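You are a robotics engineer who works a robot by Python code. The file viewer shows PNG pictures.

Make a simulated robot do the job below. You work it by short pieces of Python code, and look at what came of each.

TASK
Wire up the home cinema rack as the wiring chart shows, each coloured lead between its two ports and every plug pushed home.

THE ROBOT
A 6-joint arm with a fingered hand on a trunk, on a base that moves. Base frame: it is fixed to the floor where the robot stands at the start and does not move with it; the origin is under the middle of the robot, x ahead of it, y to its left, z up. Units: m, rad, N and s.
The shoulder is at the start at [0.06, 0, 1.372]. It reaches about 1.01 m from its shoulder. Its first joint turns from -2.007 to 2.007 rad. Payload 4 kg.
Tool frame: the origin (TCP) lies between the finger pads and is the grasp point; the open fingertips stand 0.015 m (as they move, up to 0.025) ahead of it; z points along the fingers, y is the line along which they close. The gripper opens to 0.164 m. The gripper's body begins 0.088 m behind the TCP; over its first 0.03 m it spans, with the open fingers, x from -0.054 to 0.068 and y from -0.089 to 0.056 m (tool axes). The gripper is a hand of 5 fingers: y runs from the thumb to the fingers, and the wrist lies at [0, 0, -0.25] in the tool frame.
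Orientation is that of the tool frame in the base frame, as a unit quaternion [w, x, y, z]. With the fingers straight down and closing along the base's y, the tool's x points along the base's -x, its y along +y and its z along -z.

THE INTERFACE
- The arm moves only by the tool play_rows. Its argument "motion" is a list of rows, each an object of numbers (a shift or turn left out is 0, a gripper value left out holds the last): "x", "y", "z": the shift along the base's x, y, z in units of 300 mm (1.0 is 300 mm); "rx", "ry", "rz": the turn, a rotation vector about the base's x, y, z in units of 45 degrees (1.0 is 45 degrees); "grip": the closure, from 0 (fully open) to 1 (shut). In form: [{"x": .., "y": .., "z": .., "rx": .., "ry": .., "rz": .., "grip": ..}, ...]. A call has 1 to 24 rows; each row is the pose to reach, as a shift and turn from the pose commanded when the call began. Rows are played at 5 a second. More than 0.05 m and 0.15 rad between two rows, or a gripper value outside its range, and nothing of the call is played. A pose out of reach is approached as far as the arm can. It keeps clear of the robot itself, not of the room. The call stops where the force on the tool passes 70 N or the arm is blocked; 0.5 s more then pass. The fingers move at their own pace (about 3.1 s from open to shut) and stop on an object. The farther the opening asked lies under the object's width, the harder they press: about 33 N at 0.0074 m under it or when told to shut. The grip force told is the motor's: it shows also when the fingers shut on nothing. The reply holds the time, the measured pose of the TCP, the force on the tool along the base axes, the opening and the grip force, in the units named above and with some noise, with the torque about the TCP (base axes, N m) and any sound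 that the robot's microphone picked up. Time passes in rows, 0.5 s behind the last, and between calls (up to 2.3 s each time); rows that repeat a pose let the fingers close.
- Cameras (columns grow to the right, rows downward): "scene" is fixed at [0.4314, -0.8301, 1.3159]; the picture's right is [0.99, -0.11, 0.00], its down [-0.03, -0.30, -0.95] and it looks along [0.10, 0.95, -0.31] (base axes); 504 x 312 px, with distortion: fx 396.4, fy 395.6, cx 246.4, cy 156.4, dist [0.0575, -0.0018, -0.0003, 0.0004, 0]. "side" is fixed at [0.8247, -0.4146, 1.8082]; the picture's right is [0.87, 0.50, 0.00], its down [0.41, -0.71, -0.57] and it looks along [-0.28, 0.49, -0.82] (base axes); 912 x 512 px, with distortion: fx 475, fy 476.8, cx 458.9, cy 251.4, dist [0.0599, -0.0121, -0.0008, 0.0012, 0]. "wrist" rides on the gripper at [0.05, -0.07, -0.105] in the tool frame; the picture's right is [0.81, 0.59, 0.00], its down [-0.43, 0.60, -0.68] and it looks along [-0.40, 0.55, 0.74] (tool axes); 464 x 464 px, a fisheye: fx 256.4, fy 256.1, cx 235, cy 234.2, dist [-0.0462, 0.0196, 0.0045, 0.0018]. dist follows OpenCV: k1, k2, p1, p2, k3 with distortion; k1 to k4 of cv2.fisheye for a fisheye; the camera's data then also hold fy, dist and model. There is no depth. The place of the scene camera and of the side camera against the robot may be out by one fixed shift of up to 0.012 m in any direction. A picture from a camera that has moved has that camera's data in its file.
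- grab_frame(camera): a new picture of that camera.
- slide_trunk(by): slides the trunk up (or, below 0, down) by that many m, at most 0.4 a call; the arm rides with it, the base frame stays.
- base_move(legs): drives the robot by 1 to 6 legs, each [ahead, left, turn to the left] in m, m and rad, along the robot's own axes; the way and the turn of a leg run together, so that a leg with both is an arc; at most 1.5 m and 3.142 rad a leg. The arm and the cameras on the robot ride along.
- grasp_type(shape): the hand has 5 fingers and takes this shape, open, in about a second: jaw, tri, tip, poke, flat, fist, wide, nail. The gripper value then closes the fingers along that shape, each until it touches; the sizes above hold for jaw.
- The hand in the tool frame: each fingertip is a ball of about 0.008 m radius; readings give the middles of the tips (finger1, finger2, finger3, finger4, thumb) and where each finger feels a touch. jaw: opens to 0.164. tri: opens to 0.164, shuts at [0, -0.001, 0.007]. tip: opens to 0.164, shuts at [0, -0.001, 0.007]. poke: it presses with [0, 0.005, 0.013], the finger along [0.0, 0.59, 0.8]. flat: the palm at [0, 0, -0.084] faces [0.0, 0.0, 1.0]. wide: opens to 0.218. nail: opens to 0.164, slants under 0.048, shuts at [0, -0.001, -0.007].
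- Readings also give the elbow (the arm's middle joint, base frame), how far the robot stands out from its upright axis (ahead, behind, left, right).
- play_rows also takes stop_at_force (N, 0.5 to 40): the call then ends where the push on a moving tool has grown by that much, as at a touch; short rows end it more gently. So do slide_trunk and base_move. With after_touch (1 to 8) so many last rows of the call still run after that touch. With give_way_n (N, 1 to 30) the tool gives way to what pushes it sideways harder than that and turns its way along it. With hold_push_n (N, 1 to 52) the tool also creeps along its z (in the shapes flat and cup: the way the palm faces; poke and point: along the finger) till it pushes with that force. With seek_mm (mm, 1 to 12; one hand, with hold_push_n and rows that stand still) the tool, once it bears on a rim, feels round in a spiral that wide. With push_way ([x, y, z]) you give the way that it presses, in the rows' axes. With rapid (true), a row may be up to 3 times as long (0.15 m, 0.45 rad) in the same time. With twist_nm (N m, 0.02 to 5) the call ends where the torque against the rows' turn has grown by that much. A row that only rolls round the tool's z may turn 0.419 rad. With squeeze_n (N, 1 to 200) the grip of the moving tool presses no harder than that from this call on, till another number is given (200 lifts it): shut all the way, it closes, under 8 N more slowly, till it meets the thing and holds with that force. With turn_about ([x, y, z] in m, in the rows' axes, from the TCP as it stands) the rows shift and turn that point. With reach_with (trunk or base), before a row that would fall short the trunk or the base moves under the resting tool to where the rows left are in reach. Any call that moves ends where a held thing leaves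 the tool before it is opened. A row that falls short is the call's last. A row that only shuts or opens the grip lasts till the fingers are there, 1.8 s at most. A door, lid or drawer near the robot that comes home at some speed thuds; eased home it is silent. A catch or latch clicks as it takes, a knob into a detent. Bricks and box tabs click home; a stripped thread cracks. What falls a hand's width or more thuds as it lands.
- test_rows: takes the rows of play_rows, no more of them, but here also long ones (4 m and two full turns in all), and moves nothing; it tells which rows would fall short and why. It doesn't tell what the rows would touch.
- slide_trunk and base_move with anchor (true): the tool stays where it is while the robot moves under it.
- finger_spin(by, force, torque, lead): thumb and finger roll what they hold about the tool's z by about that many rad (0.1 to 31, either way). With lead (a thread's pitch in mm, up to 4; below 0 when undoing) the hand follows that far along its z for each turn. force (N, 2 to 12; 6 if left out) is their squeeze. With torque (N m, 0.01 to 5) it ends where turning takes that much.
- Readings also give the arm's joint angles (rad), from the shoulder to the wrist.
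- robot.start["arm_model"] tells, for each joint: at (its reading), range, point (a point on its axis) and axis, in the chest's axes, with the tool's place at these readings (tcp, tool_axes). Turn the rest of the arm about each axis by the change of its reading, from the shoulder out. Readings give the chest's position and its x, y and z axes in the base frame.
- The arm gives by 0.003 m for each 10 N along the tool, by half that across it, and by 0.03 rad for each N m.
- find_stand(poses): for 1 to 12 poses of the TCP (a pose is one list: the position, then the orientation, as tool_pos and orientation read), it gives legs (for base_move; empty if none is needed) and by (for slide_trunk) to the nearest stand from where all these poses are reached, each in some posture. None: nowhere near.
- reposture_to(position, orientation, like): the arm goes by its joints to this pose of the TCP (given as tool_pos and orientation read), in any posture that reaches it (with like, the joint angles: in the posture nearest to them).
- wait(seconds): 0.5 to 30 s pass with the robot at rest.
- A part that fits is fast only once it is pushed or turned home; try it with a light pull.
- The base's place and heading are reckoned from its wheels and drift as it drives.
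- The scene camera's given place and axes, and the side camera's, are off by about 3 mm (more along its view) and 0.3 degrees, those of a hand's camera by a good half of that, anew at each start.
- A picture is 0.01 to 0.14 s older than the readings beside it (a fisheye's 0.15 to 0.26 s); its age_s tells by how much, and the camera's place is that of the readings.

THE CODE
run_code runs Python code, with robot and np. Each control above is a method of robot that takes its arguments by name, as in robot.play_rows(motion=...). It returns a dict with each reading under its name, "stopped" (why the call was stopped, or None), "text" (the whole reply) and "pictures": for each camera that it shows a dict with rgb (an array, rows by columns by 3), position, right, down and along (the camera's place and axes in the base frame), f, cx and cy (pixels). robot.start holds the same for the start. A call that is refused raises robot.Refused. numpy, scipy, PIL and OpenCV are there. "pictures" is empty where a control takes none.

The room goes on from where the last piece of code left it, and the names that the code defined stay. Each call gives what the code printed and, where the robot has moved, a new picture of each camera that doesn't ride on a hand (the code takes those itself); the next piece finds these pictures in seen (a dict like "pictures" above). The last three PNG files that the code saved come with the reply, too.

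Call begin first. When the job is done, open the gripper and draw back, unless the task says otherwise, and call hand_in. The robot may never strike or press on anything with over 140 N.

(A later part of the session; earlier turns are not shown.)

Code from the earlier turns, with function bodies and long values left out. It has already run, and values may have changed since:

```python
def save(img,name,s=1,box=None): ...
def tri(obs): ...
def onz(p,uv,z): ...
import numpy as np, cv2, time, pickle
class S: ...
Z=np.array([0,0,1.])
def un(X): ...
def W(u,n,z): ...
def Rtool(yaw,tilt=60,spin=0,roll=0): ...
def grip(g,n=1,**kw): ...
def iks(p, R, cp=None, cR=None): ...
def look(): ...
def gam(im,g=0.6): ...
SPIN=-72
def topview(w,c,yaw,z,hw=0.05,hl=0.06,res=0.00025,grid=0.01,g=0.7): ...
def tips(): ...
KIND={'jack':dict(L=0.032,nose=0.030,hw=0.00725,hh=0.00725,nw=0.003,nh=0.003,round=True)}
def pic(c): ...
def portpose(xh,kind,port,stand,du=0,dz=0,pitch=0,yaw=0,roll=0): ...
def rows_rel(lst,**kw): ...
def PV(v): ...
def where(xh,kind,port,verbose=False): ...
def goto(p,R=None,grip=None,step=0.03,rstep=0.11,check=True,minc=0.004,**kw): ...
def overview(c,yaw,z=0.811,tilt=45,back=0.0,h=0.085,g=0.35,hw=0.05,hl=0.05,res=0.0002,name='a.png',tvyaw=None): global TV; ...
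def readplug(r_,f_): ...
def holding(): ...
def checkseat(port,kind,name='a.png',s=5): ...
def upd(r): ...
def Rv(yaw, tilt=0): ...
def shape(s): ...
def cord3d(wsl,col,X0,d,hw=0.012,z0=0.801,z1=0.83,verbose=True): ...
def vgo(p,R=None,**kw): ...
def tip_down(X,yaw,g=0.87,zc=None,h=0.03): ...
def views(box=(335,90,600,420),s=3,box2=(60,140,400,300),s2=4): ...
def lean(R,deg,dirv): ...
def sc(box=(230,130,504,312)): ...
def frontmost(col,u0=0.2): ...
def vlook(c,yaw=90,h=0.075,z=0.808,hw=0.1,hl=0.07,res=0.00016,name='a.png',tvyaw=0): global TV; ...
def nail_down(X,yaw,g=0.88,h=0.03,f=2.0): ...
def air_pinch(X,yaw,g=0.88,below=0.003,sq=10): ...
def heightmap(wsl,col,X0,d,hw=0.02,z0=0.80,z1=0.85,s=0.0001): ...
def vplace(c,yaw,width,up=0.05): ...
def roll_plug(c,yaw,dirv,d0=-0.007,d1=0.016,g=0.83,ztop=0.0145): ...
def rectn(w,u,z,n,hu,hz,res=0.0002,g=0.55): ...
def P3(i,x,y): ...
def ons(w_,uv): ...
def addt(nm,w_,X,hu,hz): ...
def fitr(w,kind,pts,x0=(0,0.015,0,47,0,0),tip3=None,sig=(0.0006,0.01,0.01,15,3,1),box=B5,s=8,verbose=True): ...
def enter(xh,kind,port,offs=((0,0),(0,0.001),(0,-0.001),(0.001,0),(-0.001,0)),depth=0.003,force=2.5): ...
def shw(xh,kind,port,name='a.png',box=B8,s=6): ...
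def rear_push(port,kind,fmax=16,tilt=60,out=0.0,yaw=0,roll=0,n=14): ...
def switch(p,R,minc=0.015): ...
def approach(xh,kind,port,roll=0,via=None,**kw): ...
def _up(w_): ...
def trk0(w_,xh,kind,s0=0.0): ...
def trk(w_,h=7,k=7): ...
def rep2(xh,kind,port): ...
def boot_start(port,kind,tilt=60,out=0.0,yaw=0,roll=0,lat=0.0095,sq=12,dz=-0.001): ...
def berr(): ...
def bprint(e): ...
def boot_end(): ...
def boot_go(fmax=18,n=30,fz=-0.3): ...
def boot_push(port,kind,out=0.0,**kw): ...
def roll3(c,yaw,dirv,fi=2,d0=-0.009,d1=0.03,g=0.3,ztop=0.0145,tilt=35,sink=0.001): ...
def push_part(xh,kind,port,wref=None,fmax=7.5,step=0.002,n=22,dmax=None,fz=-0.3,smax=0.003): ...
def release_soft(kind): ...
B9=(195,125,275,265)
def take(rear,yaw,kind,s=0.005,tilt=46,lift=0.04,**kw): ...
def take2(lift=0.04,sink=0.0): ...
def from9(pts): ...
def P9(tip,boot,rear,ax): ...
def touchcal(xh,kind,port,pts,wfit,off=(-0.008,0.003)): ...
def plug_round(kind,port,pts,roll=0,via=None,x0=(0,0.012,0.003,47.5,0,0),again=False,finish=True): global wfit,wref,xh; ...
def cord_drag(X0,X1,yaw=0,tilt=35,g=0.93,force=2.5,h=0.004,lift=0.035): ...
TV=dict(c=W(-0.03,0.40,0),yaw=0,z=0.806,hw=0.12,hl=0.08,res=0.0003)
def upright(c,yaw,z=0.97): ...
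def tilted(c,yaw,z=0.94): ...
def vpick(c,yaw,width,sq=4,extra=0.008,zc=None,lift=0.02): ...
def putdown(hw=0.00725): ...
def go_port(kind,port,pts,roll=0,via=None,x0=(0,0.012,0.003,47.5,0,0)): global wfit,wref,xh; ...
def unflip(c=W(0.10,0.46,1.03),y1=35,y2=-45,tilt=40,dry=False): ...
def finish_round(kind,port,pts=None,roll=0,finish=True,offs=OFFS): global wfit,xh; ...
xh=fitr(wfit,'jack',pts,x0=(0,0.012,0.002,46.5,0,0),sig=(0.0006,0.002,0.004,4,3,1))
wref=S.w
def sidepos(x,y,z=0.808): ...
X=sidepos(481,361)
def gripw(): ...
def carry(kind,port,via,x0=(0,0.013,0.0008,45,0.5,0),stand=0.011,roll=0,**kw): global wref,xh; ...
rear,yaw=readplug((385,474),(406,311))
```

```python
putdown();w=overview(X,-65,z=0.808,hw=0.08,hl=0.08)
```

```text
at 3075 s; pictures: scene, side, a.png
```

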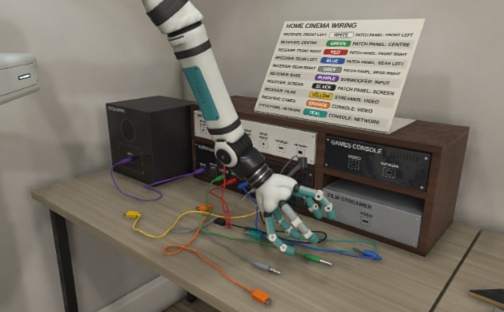

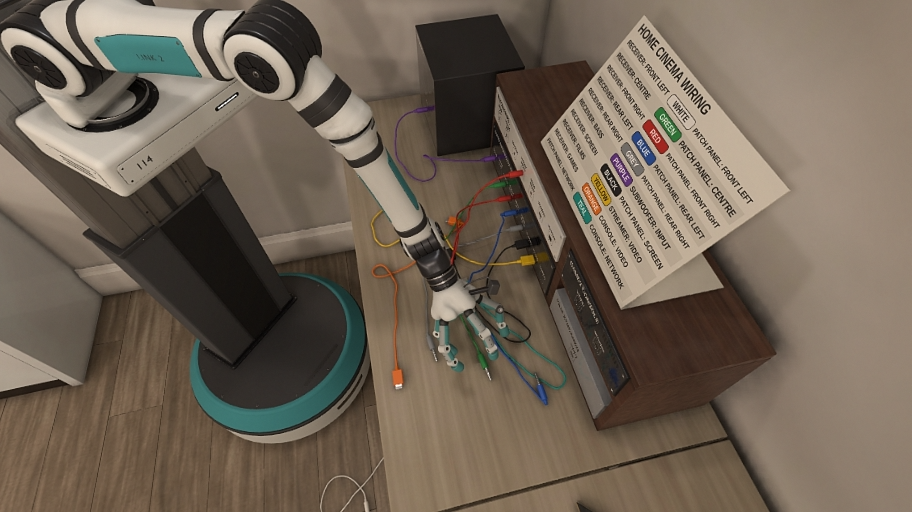

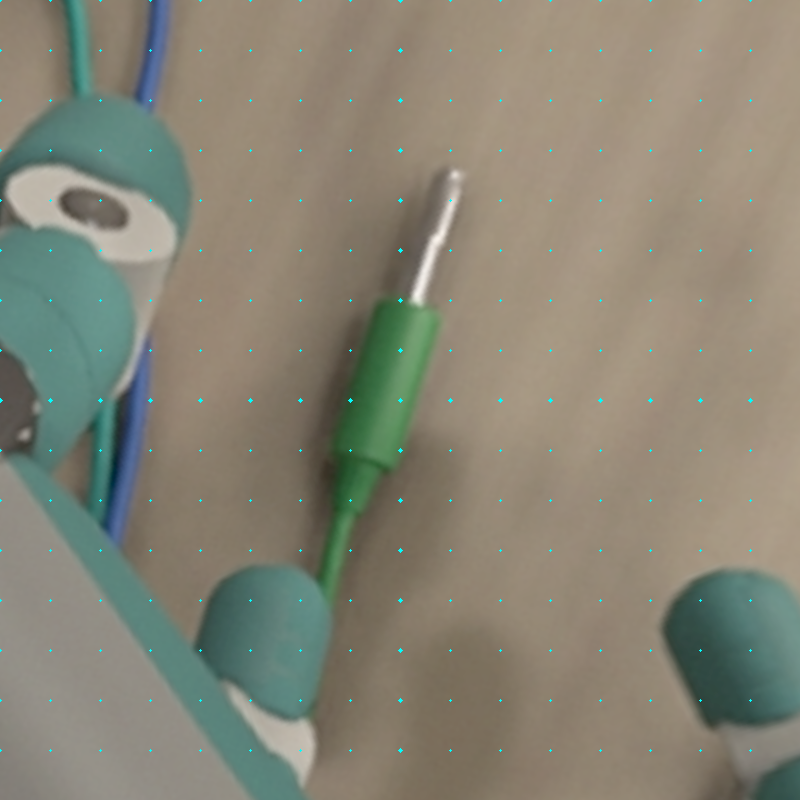

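```python
rear,yaw=readplug((364,463),(410,303))
if take(rear,yaw,'jack',s=0.007):
    carry('jack','P_C',[(0.46,0.42,0.93,-60),(0.25,0.36,1.03,-40),(0.04,0.40,1.05,-5),(0.04,0.5,1.03,0)])
```

```text
rear [0.4728 0.458  0.808 ] yaw -81.0 len 33.3
clr 0.1097 margin 0.77
touch err [-1.2 -0.2 -1.3] True
 t 3089.1 tips [[0, -23, 8], [20, -7, 6], [14, 20, 7], [-13, 19, 7], [-22, -7, 7]] op 0.0296 gf 0.1 touch [None, None, [12, 25, 10], [-12, 25, 11], None]
[ 1.5 -0.1  3.2]
 t 3096.1 tips [[-1, -11, 3], [11, -3, 3], [13, 11, 5], [-12, 11, 5], [-13, -4, 4]] op 0.0228 gf 6.0 touch [None, None, [7, 11, 6], [-7, 10, 4], None]
[-0.2  0.1 -0.2]
 t 3105.4 tips [[-1, -10, 3], [9, -2, 2], [13, 10, 5], [-12, 8, 4], [-13, -4, 2]] op 0.021 gf 8.7 touch [None, None, [7, 8, 5], [-8, 8, 5], None]
loc n=23 d(unz)mm [-0.2 -1.6  1.1] sd [0.2 0.3 0.2] rot [0.26 0.2  0.1 ] med px 0.34
[  2.5 -12.6   0.7]
 t 3123.3 tips [[-1, -10, 3], [9, -2, 2], [13, 10, 5], [-12, 8, 4], [-13, -4, 2]] op 0.0209 gf 9.4 touch [None, None, [8, 8, 5], [-8, 8, 6], None]
at 3124 s; pictures: scene, side, a.png, b.png
```

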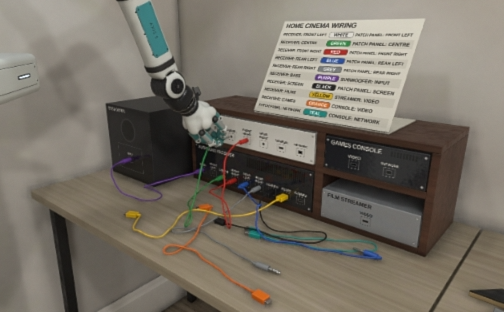

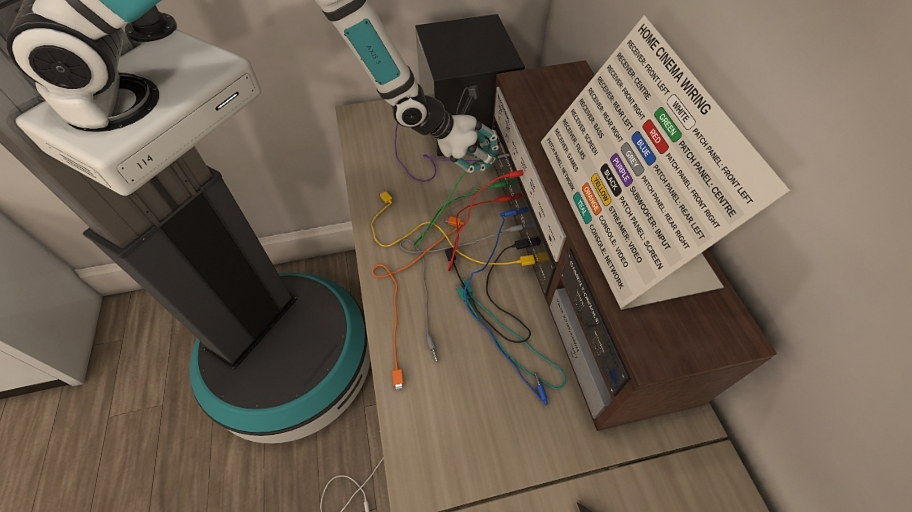

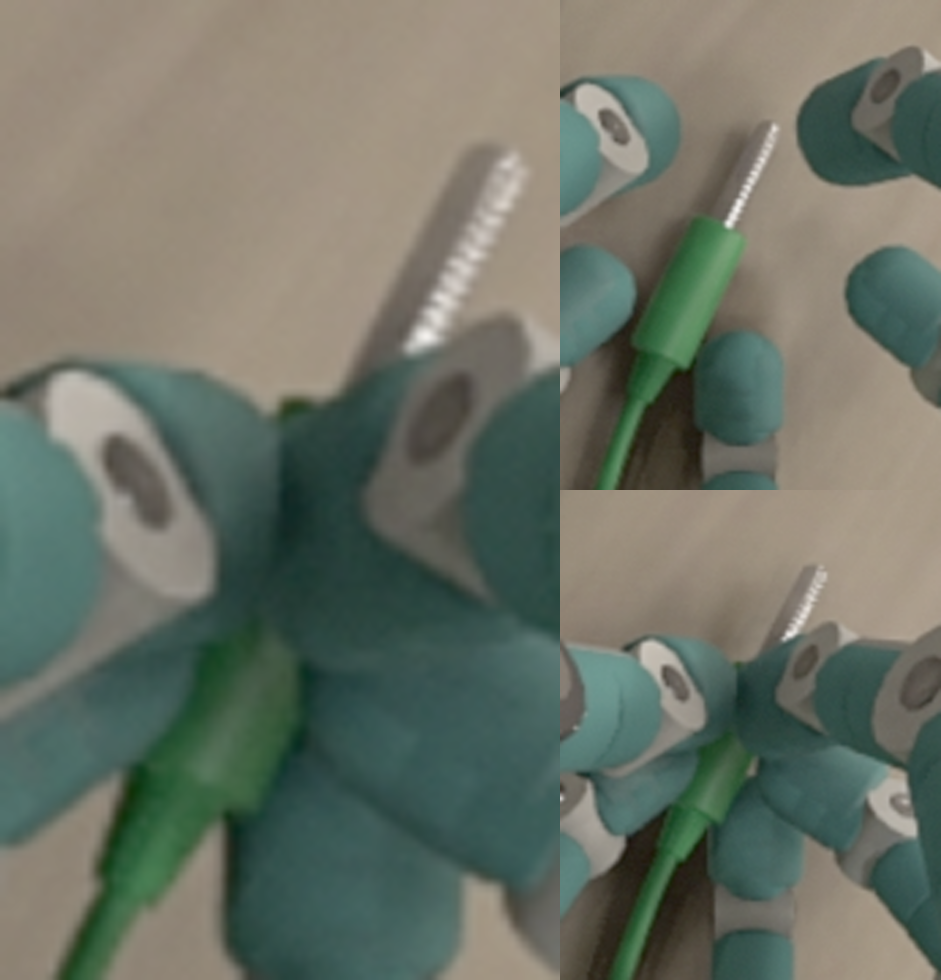

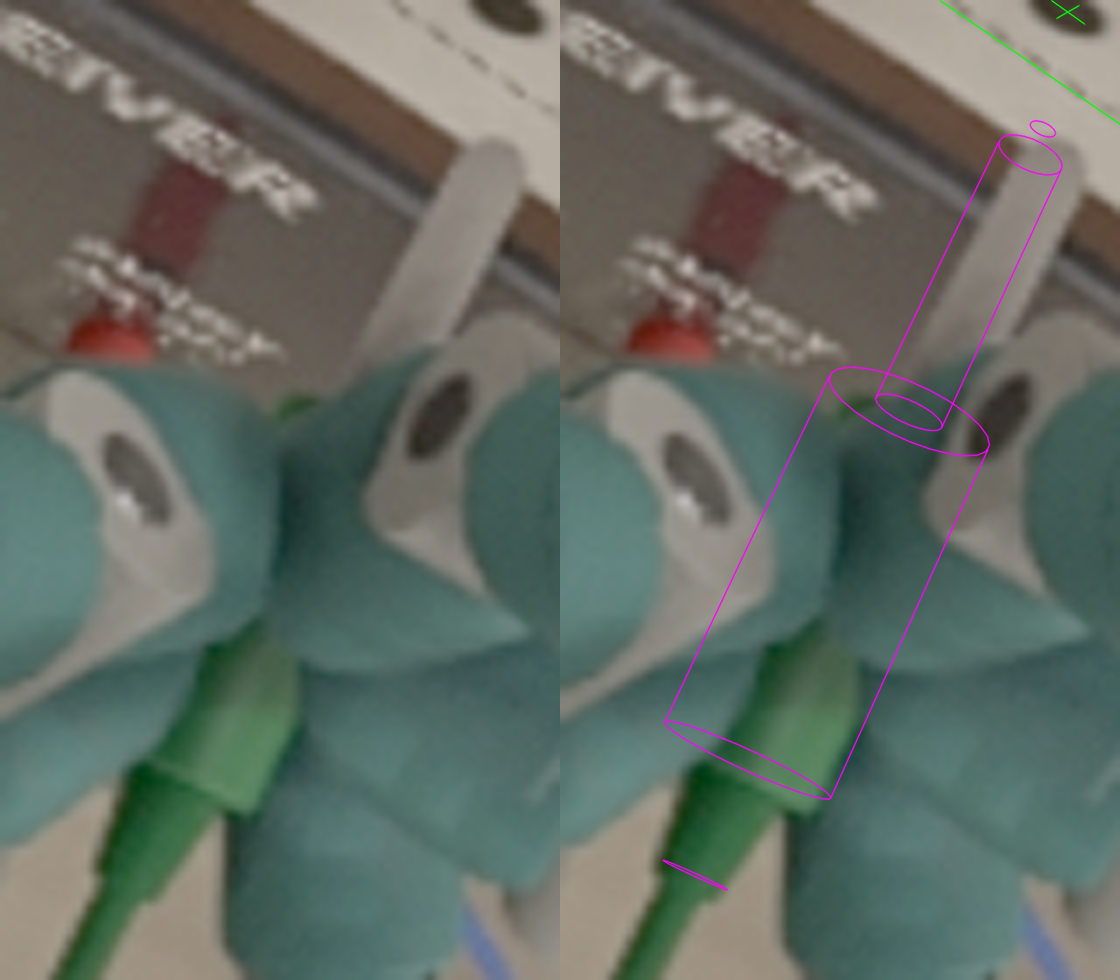

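```python
boot_start.__defaults__=(60,0.0,0,0,0.0095,12,0.001)
finish_round('jack','P_C',P9((503,141),(125,888),(192,786),(398,345)))
```

```text
fit [-0.1 13.1 -1. ] [43.7 -0.7  0. ] res [-0.3 -0.1  0.6  0.4 -0.9 -1.1 -0.4]
servo 1 [-7.1 -6.8  3.9]
touch [-8.1  0.7  3.2] [ 0.  -1.7 -0.7] True
fit [ 0.  13.9 -1. ] [42.  -0.1  0. ] res [-0.  -0.5 -0.1  1.5 -1.4 -0.4 -0.4  0.3  0.   0.5]
servo 1 [-0.2 -3.4  1.9]
  try [-0.   2.3  1.8] [-0.3  0.4 -0.2]
[0.1 5.3 1.5] F [ 0.  -0.5  0.2] slip 1.5 (0.98) depth 6.8 0.0119 4.8
[-0.2  6.9  1.8] F [ 0.1 -0.4 -0.4] slip 1.9 (0.99) depth 8.8 0.0109 6.1
[0.3 7.8 0.8] F [-0.4 -3.   2.2] slip 1.9 (0.99) depth 9.7 0.0106 6.8
[0.3 8.5 0.8] F [-0.  -5.4  1.8] slip 1.9 (0.99) depth 10.4 0.0103 6.8
[0.5 9.3 1.9] F [-0.2 -6.4  0.4] slip 1.1 (0.99) depth 10.4 0.0089 5.5
[-0.1 11.1  3. ] F [ 0.1 -5.6  1.3] slip -0.2 (0.99) depth 10.9 0.0093 7.0
[-0.  12.2  3.2] F [-0.2 -7.5  1.1] slip -1.5 (0.99) depth 10.7 0.0086 9.0
at 3158 s; pictures: scene, side, c.png
```

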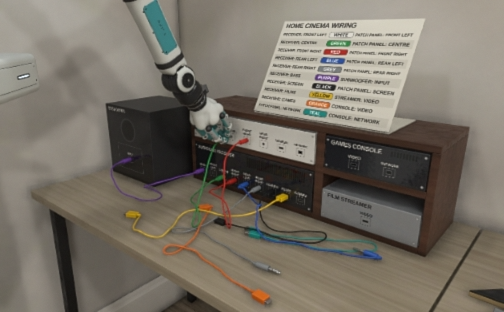

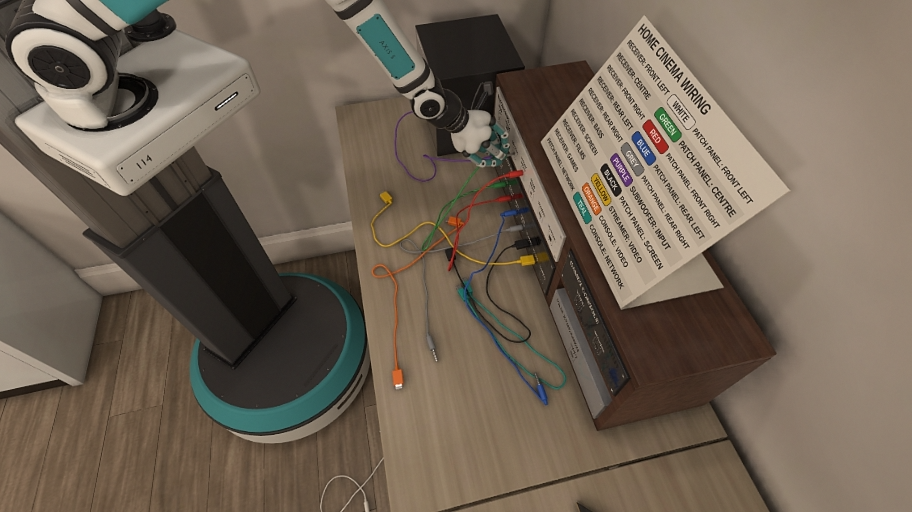

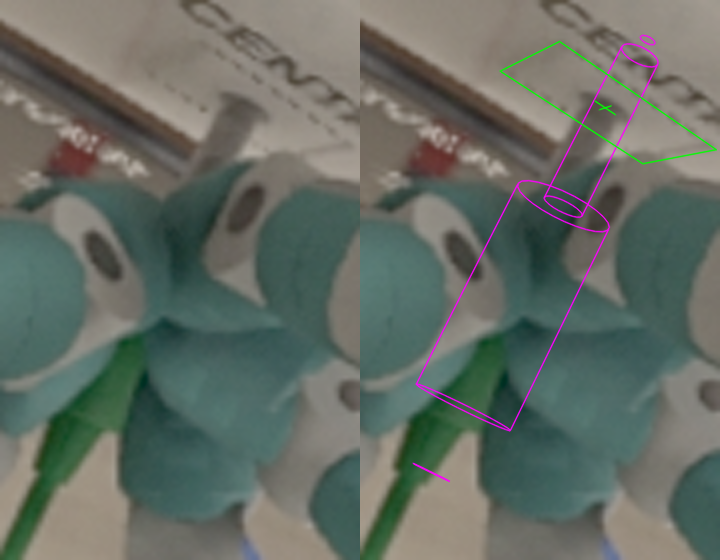

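```python
for du,dn,dz in [(0,0.0005,0.0012),(0,0.0008,0.0012),(0.001,0.001,0),(-0.002,0.001,0),(0.001,0.001,-0.001),(0,0.0015,0),(0,0.0015,0)]:
    rows_rel([(PV((du,dn,dz)),None)]*2);e,d=rep2(xh,'jack','P_C')
    if e[1]-d>0.006: break
shw(xh,'jack','P_C',s=4);tips()
```

```text
[-0.1 12.6  4.6] F [-0.2 -6.2  0.8] slip -1.9 (0.99) depth 10.7 0.0086 8.6
[-0.7 12.8  4.8] F [ 0.4 -5.5  0.8] slip -2.0 (0.99) depth 10.8 0.0086 8.9
[-0.2 13.7  5. ] F [-0.7 -6.5  0.8] slip -2.2 (0.99) depth 11.5 0.0086 8.3
[-1.  14.   5.4] F [ 0.5 -6.3  1.5] slip -2.5 (0.99) depth 11.5 0.0086 8.5
[-0.6 14.8  5. ] F [-0.6 -7.3  2.1] slip -2.8 (0.99) depth 12.0 0.0089 9.2
[-0.7 16.1  5. ] F [-0.2 -8.   1.9] slip -3.1 (0.98) depth 13.0 0.0089 9.1
[-0.2 17.5  5.1] F [-0.6 -8.   3.2] slip -4.7 (0.99) depth 12.8 0.0089 9.8
 t 3172.4 tips [[0, -9, 5], [6, 0, 4], [11, 10, 7], [-10, 10, 7], [-10, -3, 6]] op 0.0089 gf 9.8 touch [None, None, None, [-8, 8, 11], None]
at 3173 s; pictures: scene, side, a.png
```

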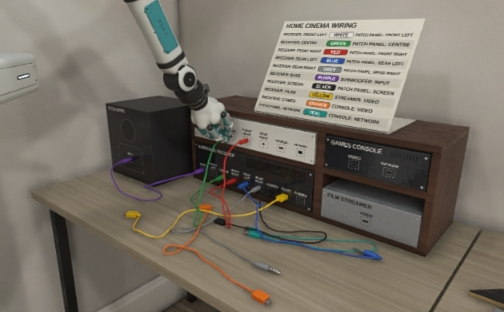

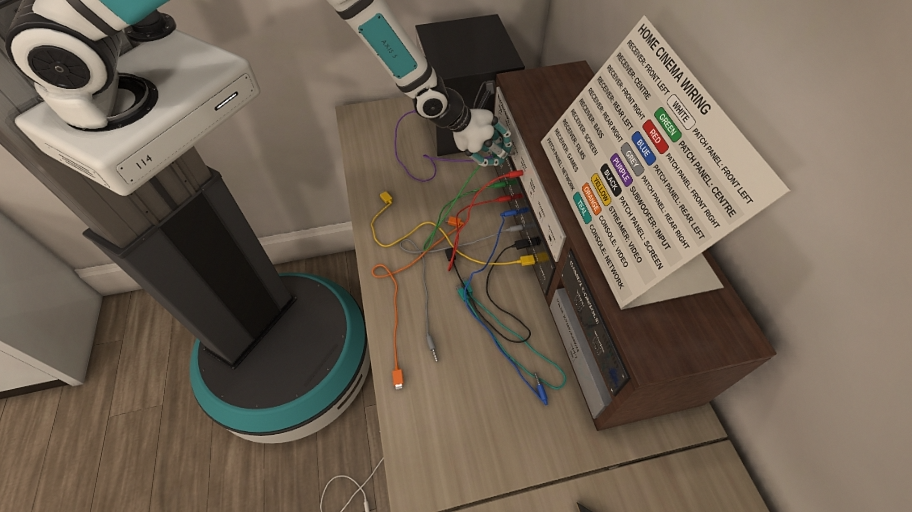

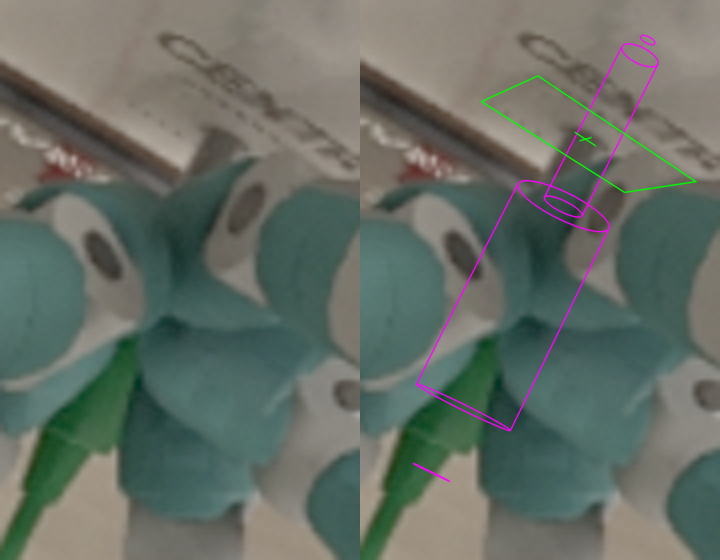

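```python
release_soft('jack');checkseat('P_C','jack',name='b.png',s=5)
```

```text
release [[0.3, -4.1, 2.3], [0.1, -3.2, 3.6], [0.1, 0.7, 1.4], [0.1, -0.1, 0.1], [0.1, -1.9, -0.9]]
at 3184 s; pictures: scene, side, b.png
```

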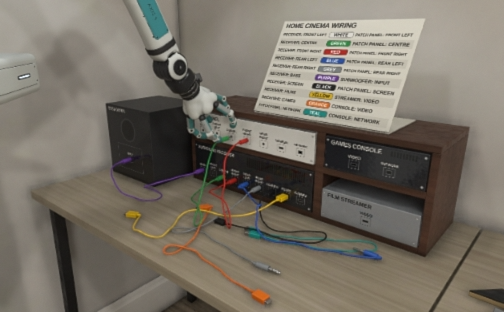

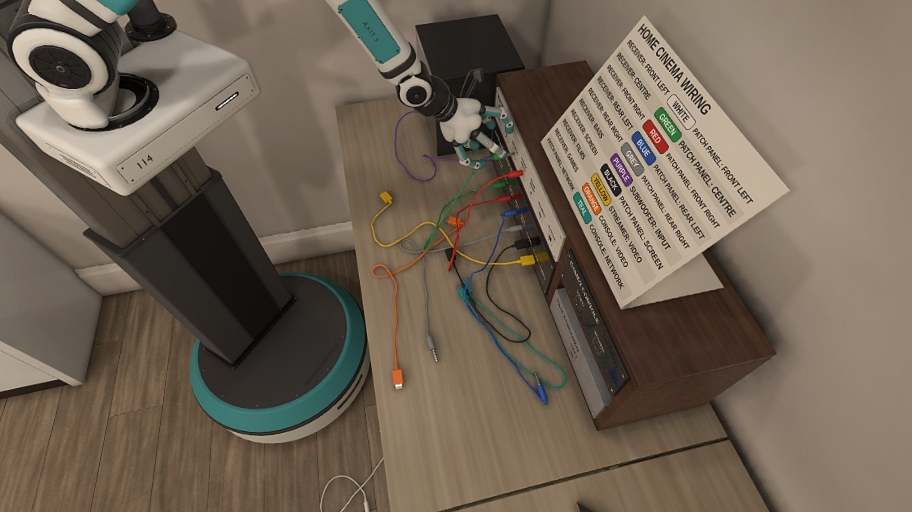

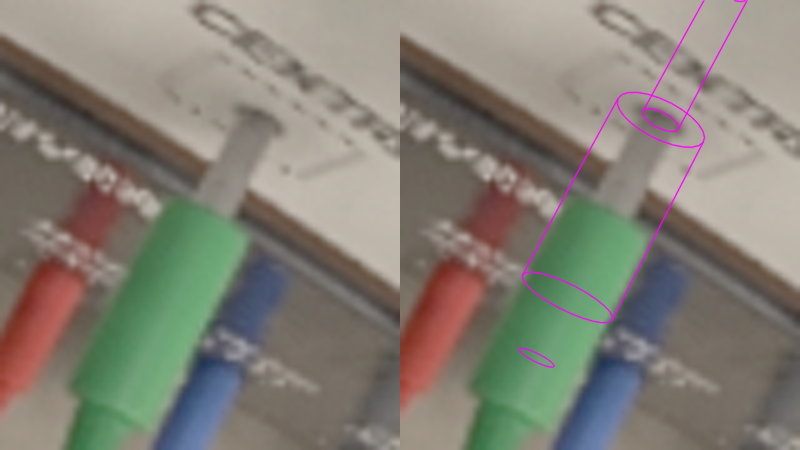

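```python
boot_push('P_C','jack',out=0.020)
goto(W(0.06,0.42,1.08),Rtool(0,50,SPIN),minc=0.005)
a=pic('side');save(a['rgb'],'b.png',4,(280,400,460,512));print(S.r['text'])
```

```text
[ -1.2 -17.6   2.7] [-0.2 -5.1 -0.7]
[ -0.8 -15.1   2.5] [-0.7 -3.5  0.2]
[ -1.  -13.2   3.1] [-0.1 -4.3 -0.3]
[ -0.5 -12.    3.4] [-0.8 -5.9  0.4]
[ -1.3 -11.5   2.9] [ 0.5 -9.2  0.7]
[ -1.2 -11.    3. ] [ -0.3 -11.4   0.6]
[-1.3 -9.3  3.5] [  0.5 -11.9   0.1]
[-1.2 -9.   3.2] [  0.4 -13.6   1.1]
[-1.  -4.6  4.7] [-1.1 -9.3 -0.8]
[-1.3 -2.8  4.6] [-0.1 -9.5 -1. ]
SOUND heard snap
[-1.2 -0.6  4.7] [ -0.2 -10.1  -1.2]
[-1.3  0.9  4. ] [ -0.3 -10.6  -0.5]
[-0.9  0.8  4.1] [  0.2 -13.9   1.9]
 t 3218.6 tips [[2, -8, 11], [8, 2, 10], [8, 10, 7], [-8, 10, 7], [-4, -2, 8]] op 0.0 gf 12.3 touch [None, None, None, [-5, 9, 14], None]
snap True
time: 3227.0
tool_pos: [0.348, 0.245, 1.0823]
orientation: [-0.217, 0.882, 0.199, 0.368]
force: [-1.1, 0.7, 0.3]
moment: [0.02, 0.0, 0.01]
opening: 0.0898
grip_force: 0.0
shape: jaw
fingertips: [[0.0501, -0.0159, 0.0074], [0.0308, 0.0429, 0.006], [-0.0305, 0.0438, 0.0069], [-0.0501, -0.0158, 0.0057], [0.0001, -0.0535, 0.0065]]
joint angles: [-0.784, 0.613, 0.0, 2.389, 0.037, -0.745, 1.876]
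elbow: [0.1379, 0.0416, 1.637]
joints allow a turn about the tool's z of: [1.047, -4.887]
trunk travel left (down, up): [-0.9, 0.09]
robot x, y, heading: [-0.087, -0.1202, 0.004]
stands out: [0.495, 0.349, 0.426, 0.308]
chest position: [-0.0858, -0.1185, 1.3712]
chest axes: [[1.0, 0.002, -0.0009], [-0.002, 1.0, -0.0021], [0.0009, 0.0021, 1.0]]
at 3227 s; pictures: scene, side, a.png, b.png
```

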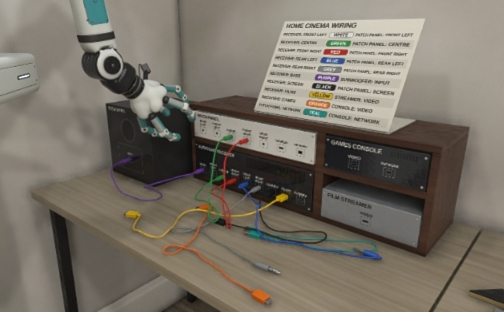

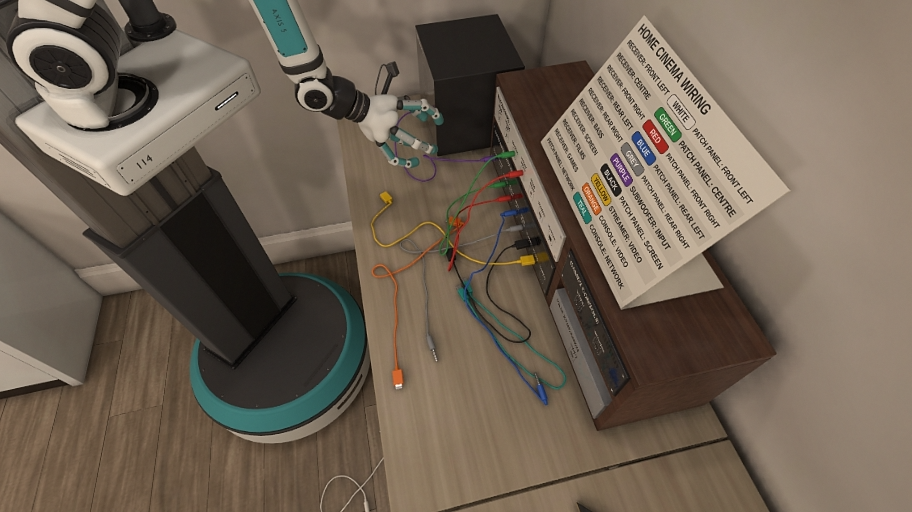

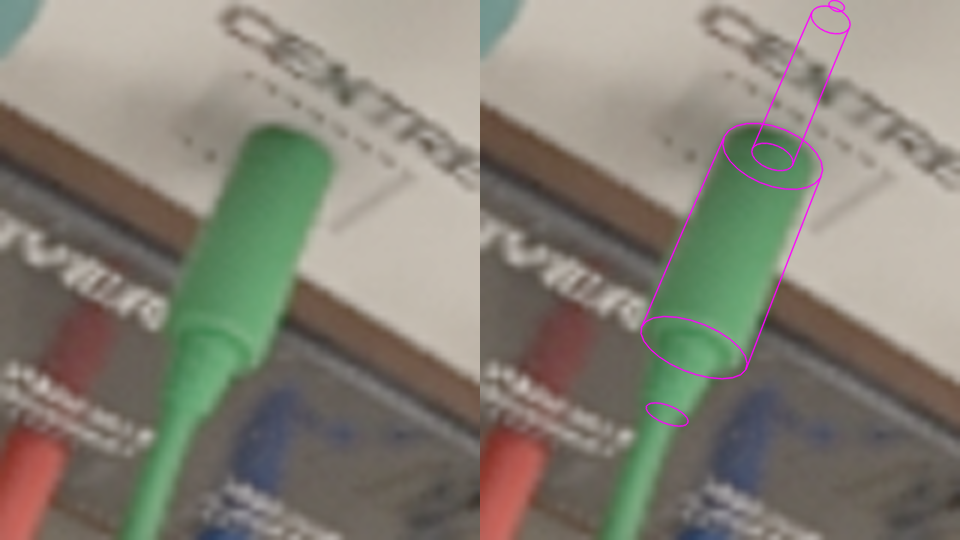

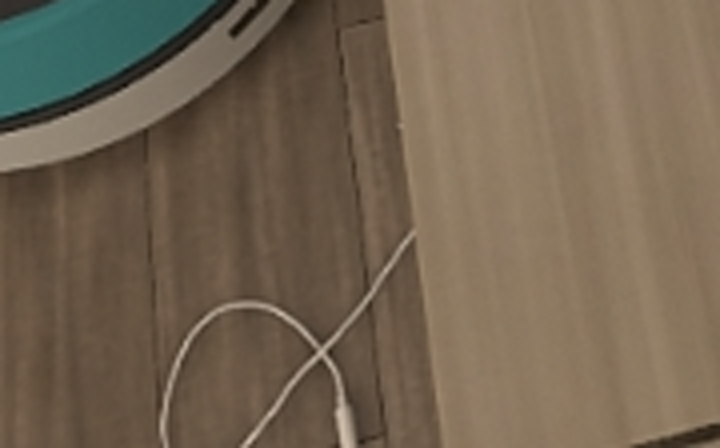

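```python
a=pic('side');b=pic('scene');save(a['rgb'],'a.png',4,(0,0,290,220));save(b['rgb'],'b.png',6,(0,0,100,130))
for px in [(380,431),(366,505),(341,476),(383,458)]: print(px,un(onz(a,np.array(px,float),0.005)))
print(robot.start['arm_model'])
```

```text
(380, 431) [0.3633 0.1566 0.005 ]
(366, 505) [0.5837 0.0801 0.005 ]
(341, 476) [0.4772 0.0075 0.005 ]
(383, 458) [0.4549 0.1546 0.005 ]
{'at': [0.55536, 0.10751, 0.0, 2.2143, -0.00052, 0.81978, -2.12564], 'range': [[-1.95477, 1.95477], [-0.31416, 2.70526], [0.0, 0.0], [0.03491, 2.56563], [-2.86234, 2.86234], [-1.41372, 1.41372], [-3.00197, 3.00197]], 'point': [[0.0591, -0.0003, -0.0996], [0.059, -0.0003, 0.0004], [0.0686, -0.0063, 0.1056], [0.1239, -0.0407, 0.3469], [0.2269, -0.1046, 0.2872], [0.3977, -0.2105, 0.0997], [0.3978, -0.2105, 0.0297]], 'axis': [[0.0007, 0.0002, -1.0], [0.5272, 0.8497, 0.0005], [0.0, 0.0, 0.0], [0.5272, 0.8497, 0.0005], [0.6216, -0.3852, -0.682], [0.5269, 0.8499, 0.0002], [0.0006, -0.0001, -1.0]], 'slides': [False, False, False, False, False, False, False], 'tcp': [0.3979, -0.2105, -0.1503], 'tool_axes': [[-1.0, 0.0002, -0.0006], [0.0002, 1.0, -0.0001], [0.0006, -0.0001, -1.0]]}
at 3227 s; pictures: a.png, b.png
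```

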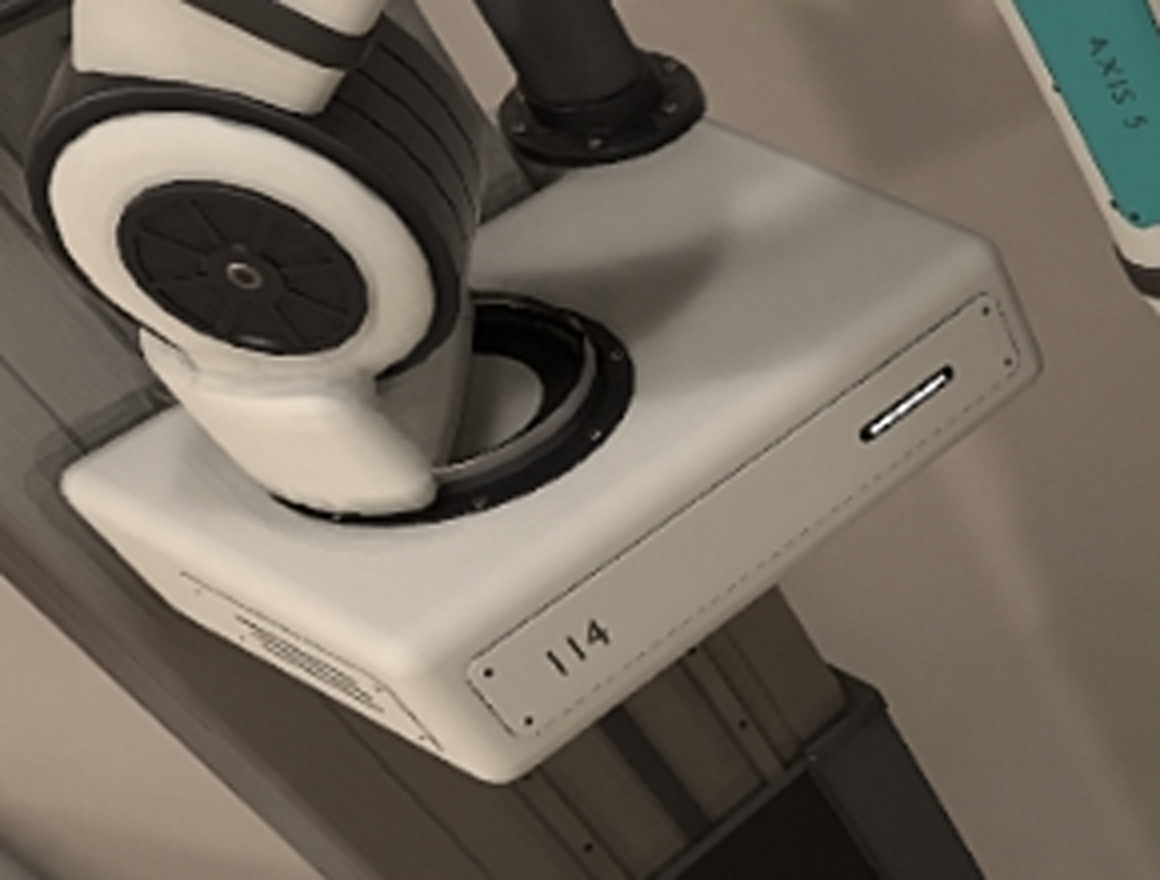

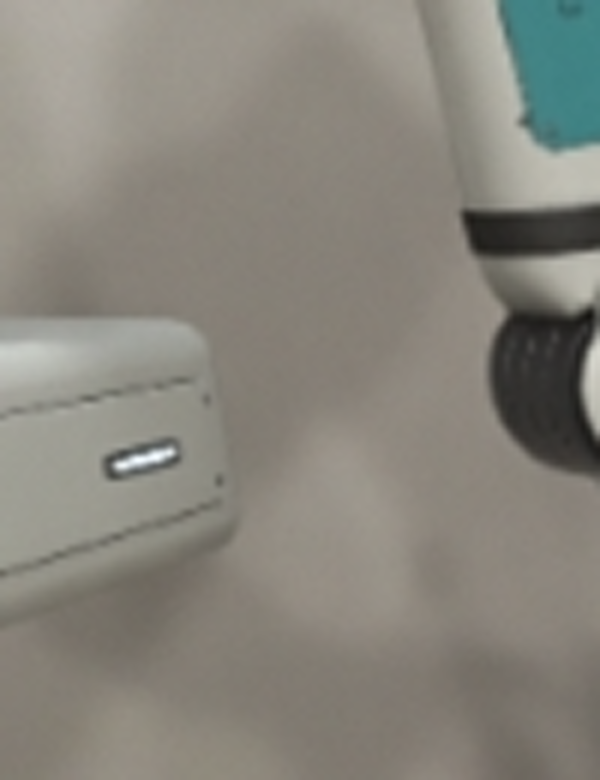

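```python
for s_,c_ in [((987,311),(207,400)),((1008,361),(219,481))]:
    Y=tri([(a,np.array(s_)/4-0.375),(b,np.array(c_)/6-0.42)]);Y=Y[0] if isinstance(Y,tuple) else Y;print(un(Y),Y-S.cp)
print(un(onz(a,np.array([490,780])/4,1.15)),un(onz(a,np.array([1040,365])/4,1.15)))
for dz in (0.6,0.7,0.8,0.88):
    cp=S.cp-Z*dz
    for tgt in (W(0.6,0.08,0.016),W(0.6,0.08,0.12),W(0.5,0.03,0.3)):
        s=[q for q in iks(tgt,Rv(-90),cp,S.cR) if q[3]>0 and abs(q[4])<1]+[q for q in iks(tgt,Rv(90),cp,S.cR) if q[3]>0 and abs(q[4])<1]
        print(dz,un(tgt),[np.round(q,2).tolist() for q in s])
```

```text
[0.0036 0.1047 1.2333] [ 0.1659  0.1886 -0.1379]
[0.003  0.1047 1.2055] [ 0.1655  0.1889 -0.1657]
[ 0.1746 -0.1287  1.15  ] [-0.0687  0.1026  1.15  ]
0.6 [0.6   0.08  0.016] [[0.48, 2.07, 0.0, 0.43, 0.0, 0.64, 1.9], [0.48, 2.07, 0.0, 0.43, 0.0, 0.64, -1.24]]
0.6 [0.6  0.08 0.12] [[0.48, 1.62, 0.0, 1.07, 0.0, 0.45, 1.9], [0.48, 1.62, 0.0, 1.07, 0.0, 0.45, -1.24]]
0.6 [0.5  0.03 0.3 ] [[0.52, 0.99, 0.0, 1.91, 0.01, 0.24, 1.86], [0.52, 0.99, 0.0, 1.91, 0.01, 0.24, -1.28]]
0.7 [0.6   0.08  0.016] [[0.48, 1.63, 0.0, 1.06, 0.0, 0.45, 1.9], [0.48, 1.63, 0.0, 1.06, 0.0, 0.45, -1.24]]
0.7 [0.6  0.08 0.12] [[0.48, 1.33, 0.0, 1.36, 0.0, 0.45, 1.9], [0.48, 1.33, 0.0, 1.36, 0.0, 0.45, -1.24]]
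0.7 [0.5  0.03 0.3 ] [[0.52, 0.73, 0.0, 2.03, 0.0, 0.39, 1.87], [0.52, 0.73, 0.0, 2.03, 0.0, 0.39, -1.28]]
0.8 [0.6   0.08  0.016] [[0.48, 1.34, 0.0, 1.35, 0.0, 0.45, 1.9], [0.48, 1.34, 0.0, 1.35, 0.0, 0.45, -1.24]]
0.8 [0.6  0.08 0.12] [[0.49, 1.08, 0.0, 1.55, 0.0, 0.51, 1.9], [0.49, 1.08, 0.0, 1.55, 0.0, 0.51, -1.24]]
0.8 [0.5  0.03 0.3 ] [[0.52, 0.48, 0.0, 2.08, 0.0, 0.58, 1.87], [0.52, 0.48, 0.0, 2.08, 0.0, 0.58, -1.28]]
0.88 [0.6   0.08  0.016] [[0.48, 1.14, 0.0, 1.51, 0.0, 0.49, 1.9], [0.48, 1.14, 0.0, 1.51, 0.0, 0.49, -1.24]]
0.88 [0.6  0.08 0.12] [[0.49, 0.9, 0.0, 1.64, 0.0, 0.61, 1.9], [0.49, 0.9, 0.0, 1.64, 0.0, 0.61, -1.24]]
0.88 [0.5  0.03 0.3 ] [[0.52, 0.31, 0.0, 2.07, 0.0, 0.76, 1.87], [0.52, 0.31, 0.0, 2.07, 0.0, 0.76, -1.28]]
at 3227 s; pictures: none, as the robot has not moved
```

```python
goto(W(0.15,0.36,1.08),Rtool(0,46,SPIN),minc=0.01)
switch(W(0.3,0.28,1.08),Rv(90));shape('nail');grip(0.5,1,squeeze_n=5)
vgo(W(0.5,0.02,1.02),Rv(90),step=0.03);print(S.q,un(np.array(S.r['elbow'])))
r=upd(robot.slide_trunk(by=-0.35,stop_at_force=8));print(r['stopped'],un(S.p),un(np.array(S.r['elbow'])),S.cp)
w=look();save(gam(w['rgb'],0.7),'a.png',2)
```

```text
[ 0.541  0.663  0.     2.061  0.005  0.417 -1.299] [ 0.3084 -0.0318  1.6243]
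None [0.5012 0.0183 0.6723] [ 0.3102 -0.0348  1.2764] [-0.0874 -0.1233  1.0252]
at 3263 s; pictures: scene, side, a.png
```

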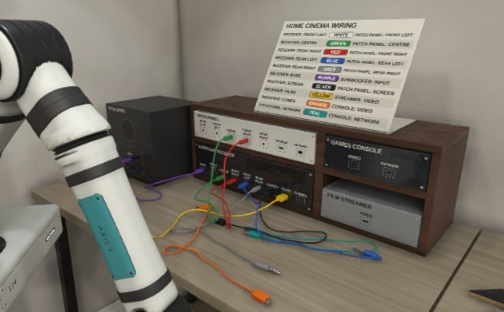

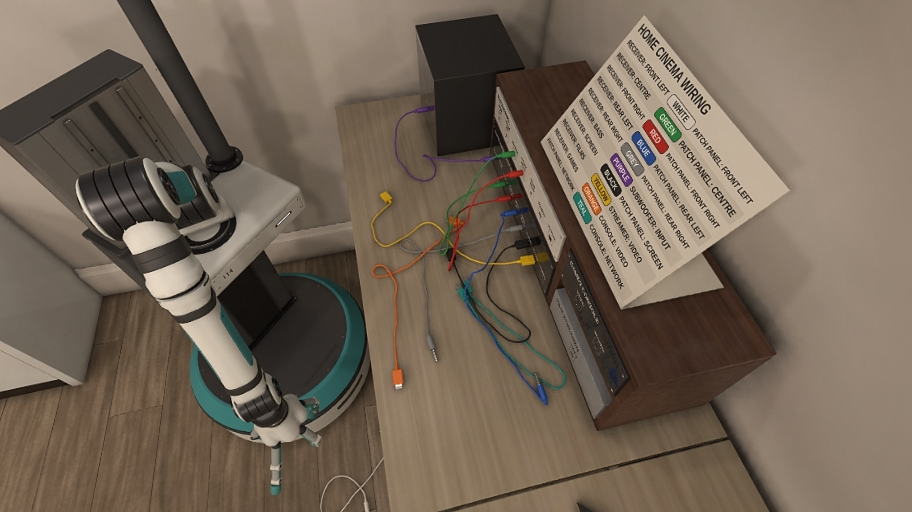

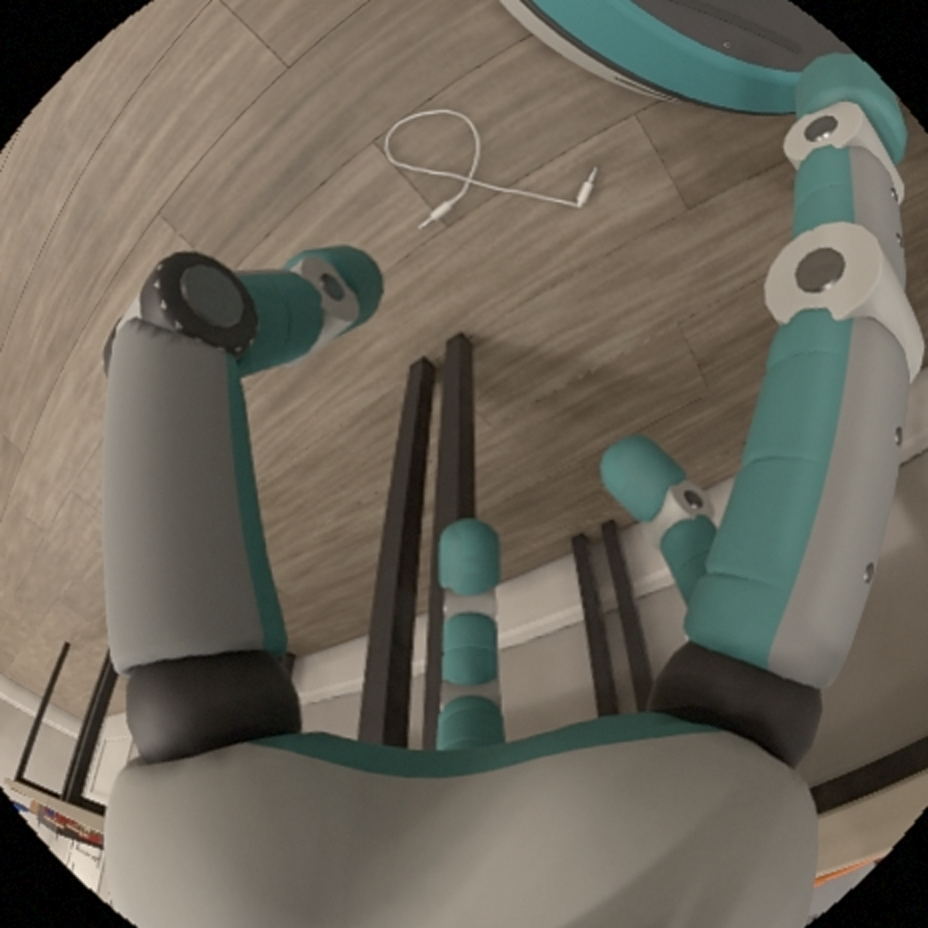

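```python
X=onz(S.w,np.array([441,211])/2,0.007);print(un(X),un(onz(S.w,np.array([585,193])/2,0.007)),un(onz(S.w,np.array([460,340])/2,0.0)))
r=upd(robot.slide_trunk(by=-0.37,stop_at_force=8));print(r['stopped'],un(S.p),un(np.array(S.r['elbow'])),S.cp)
TZ=0.0
vgo(np.array([X[0],X[1],0.2]),Rv(90),step=0.02);w0=look()
w=vlook(X,yaw=90,h=0.09,z=0.007,hw=0.07,hl=0.05,res=0.00015);print(S.q)
TV0=dict(TV);save(topview(w0,**TV),'b.png')
```

```text
[0.5926 0.0725 0.007 ] [0.3969 0.1697 0.007 ] [0.7077 0.2753 0.    ]
None [0.4994 0.0182 0.3024] [ 0.3075 -0.0338  0.9029] [-0.088  -0.1218  0.651 ]
[ 0.487  1.332  0.     1.41  -0.007  0.394 -1.234]
at 3292 s; pictures: scene, side, a.png, b.png
```

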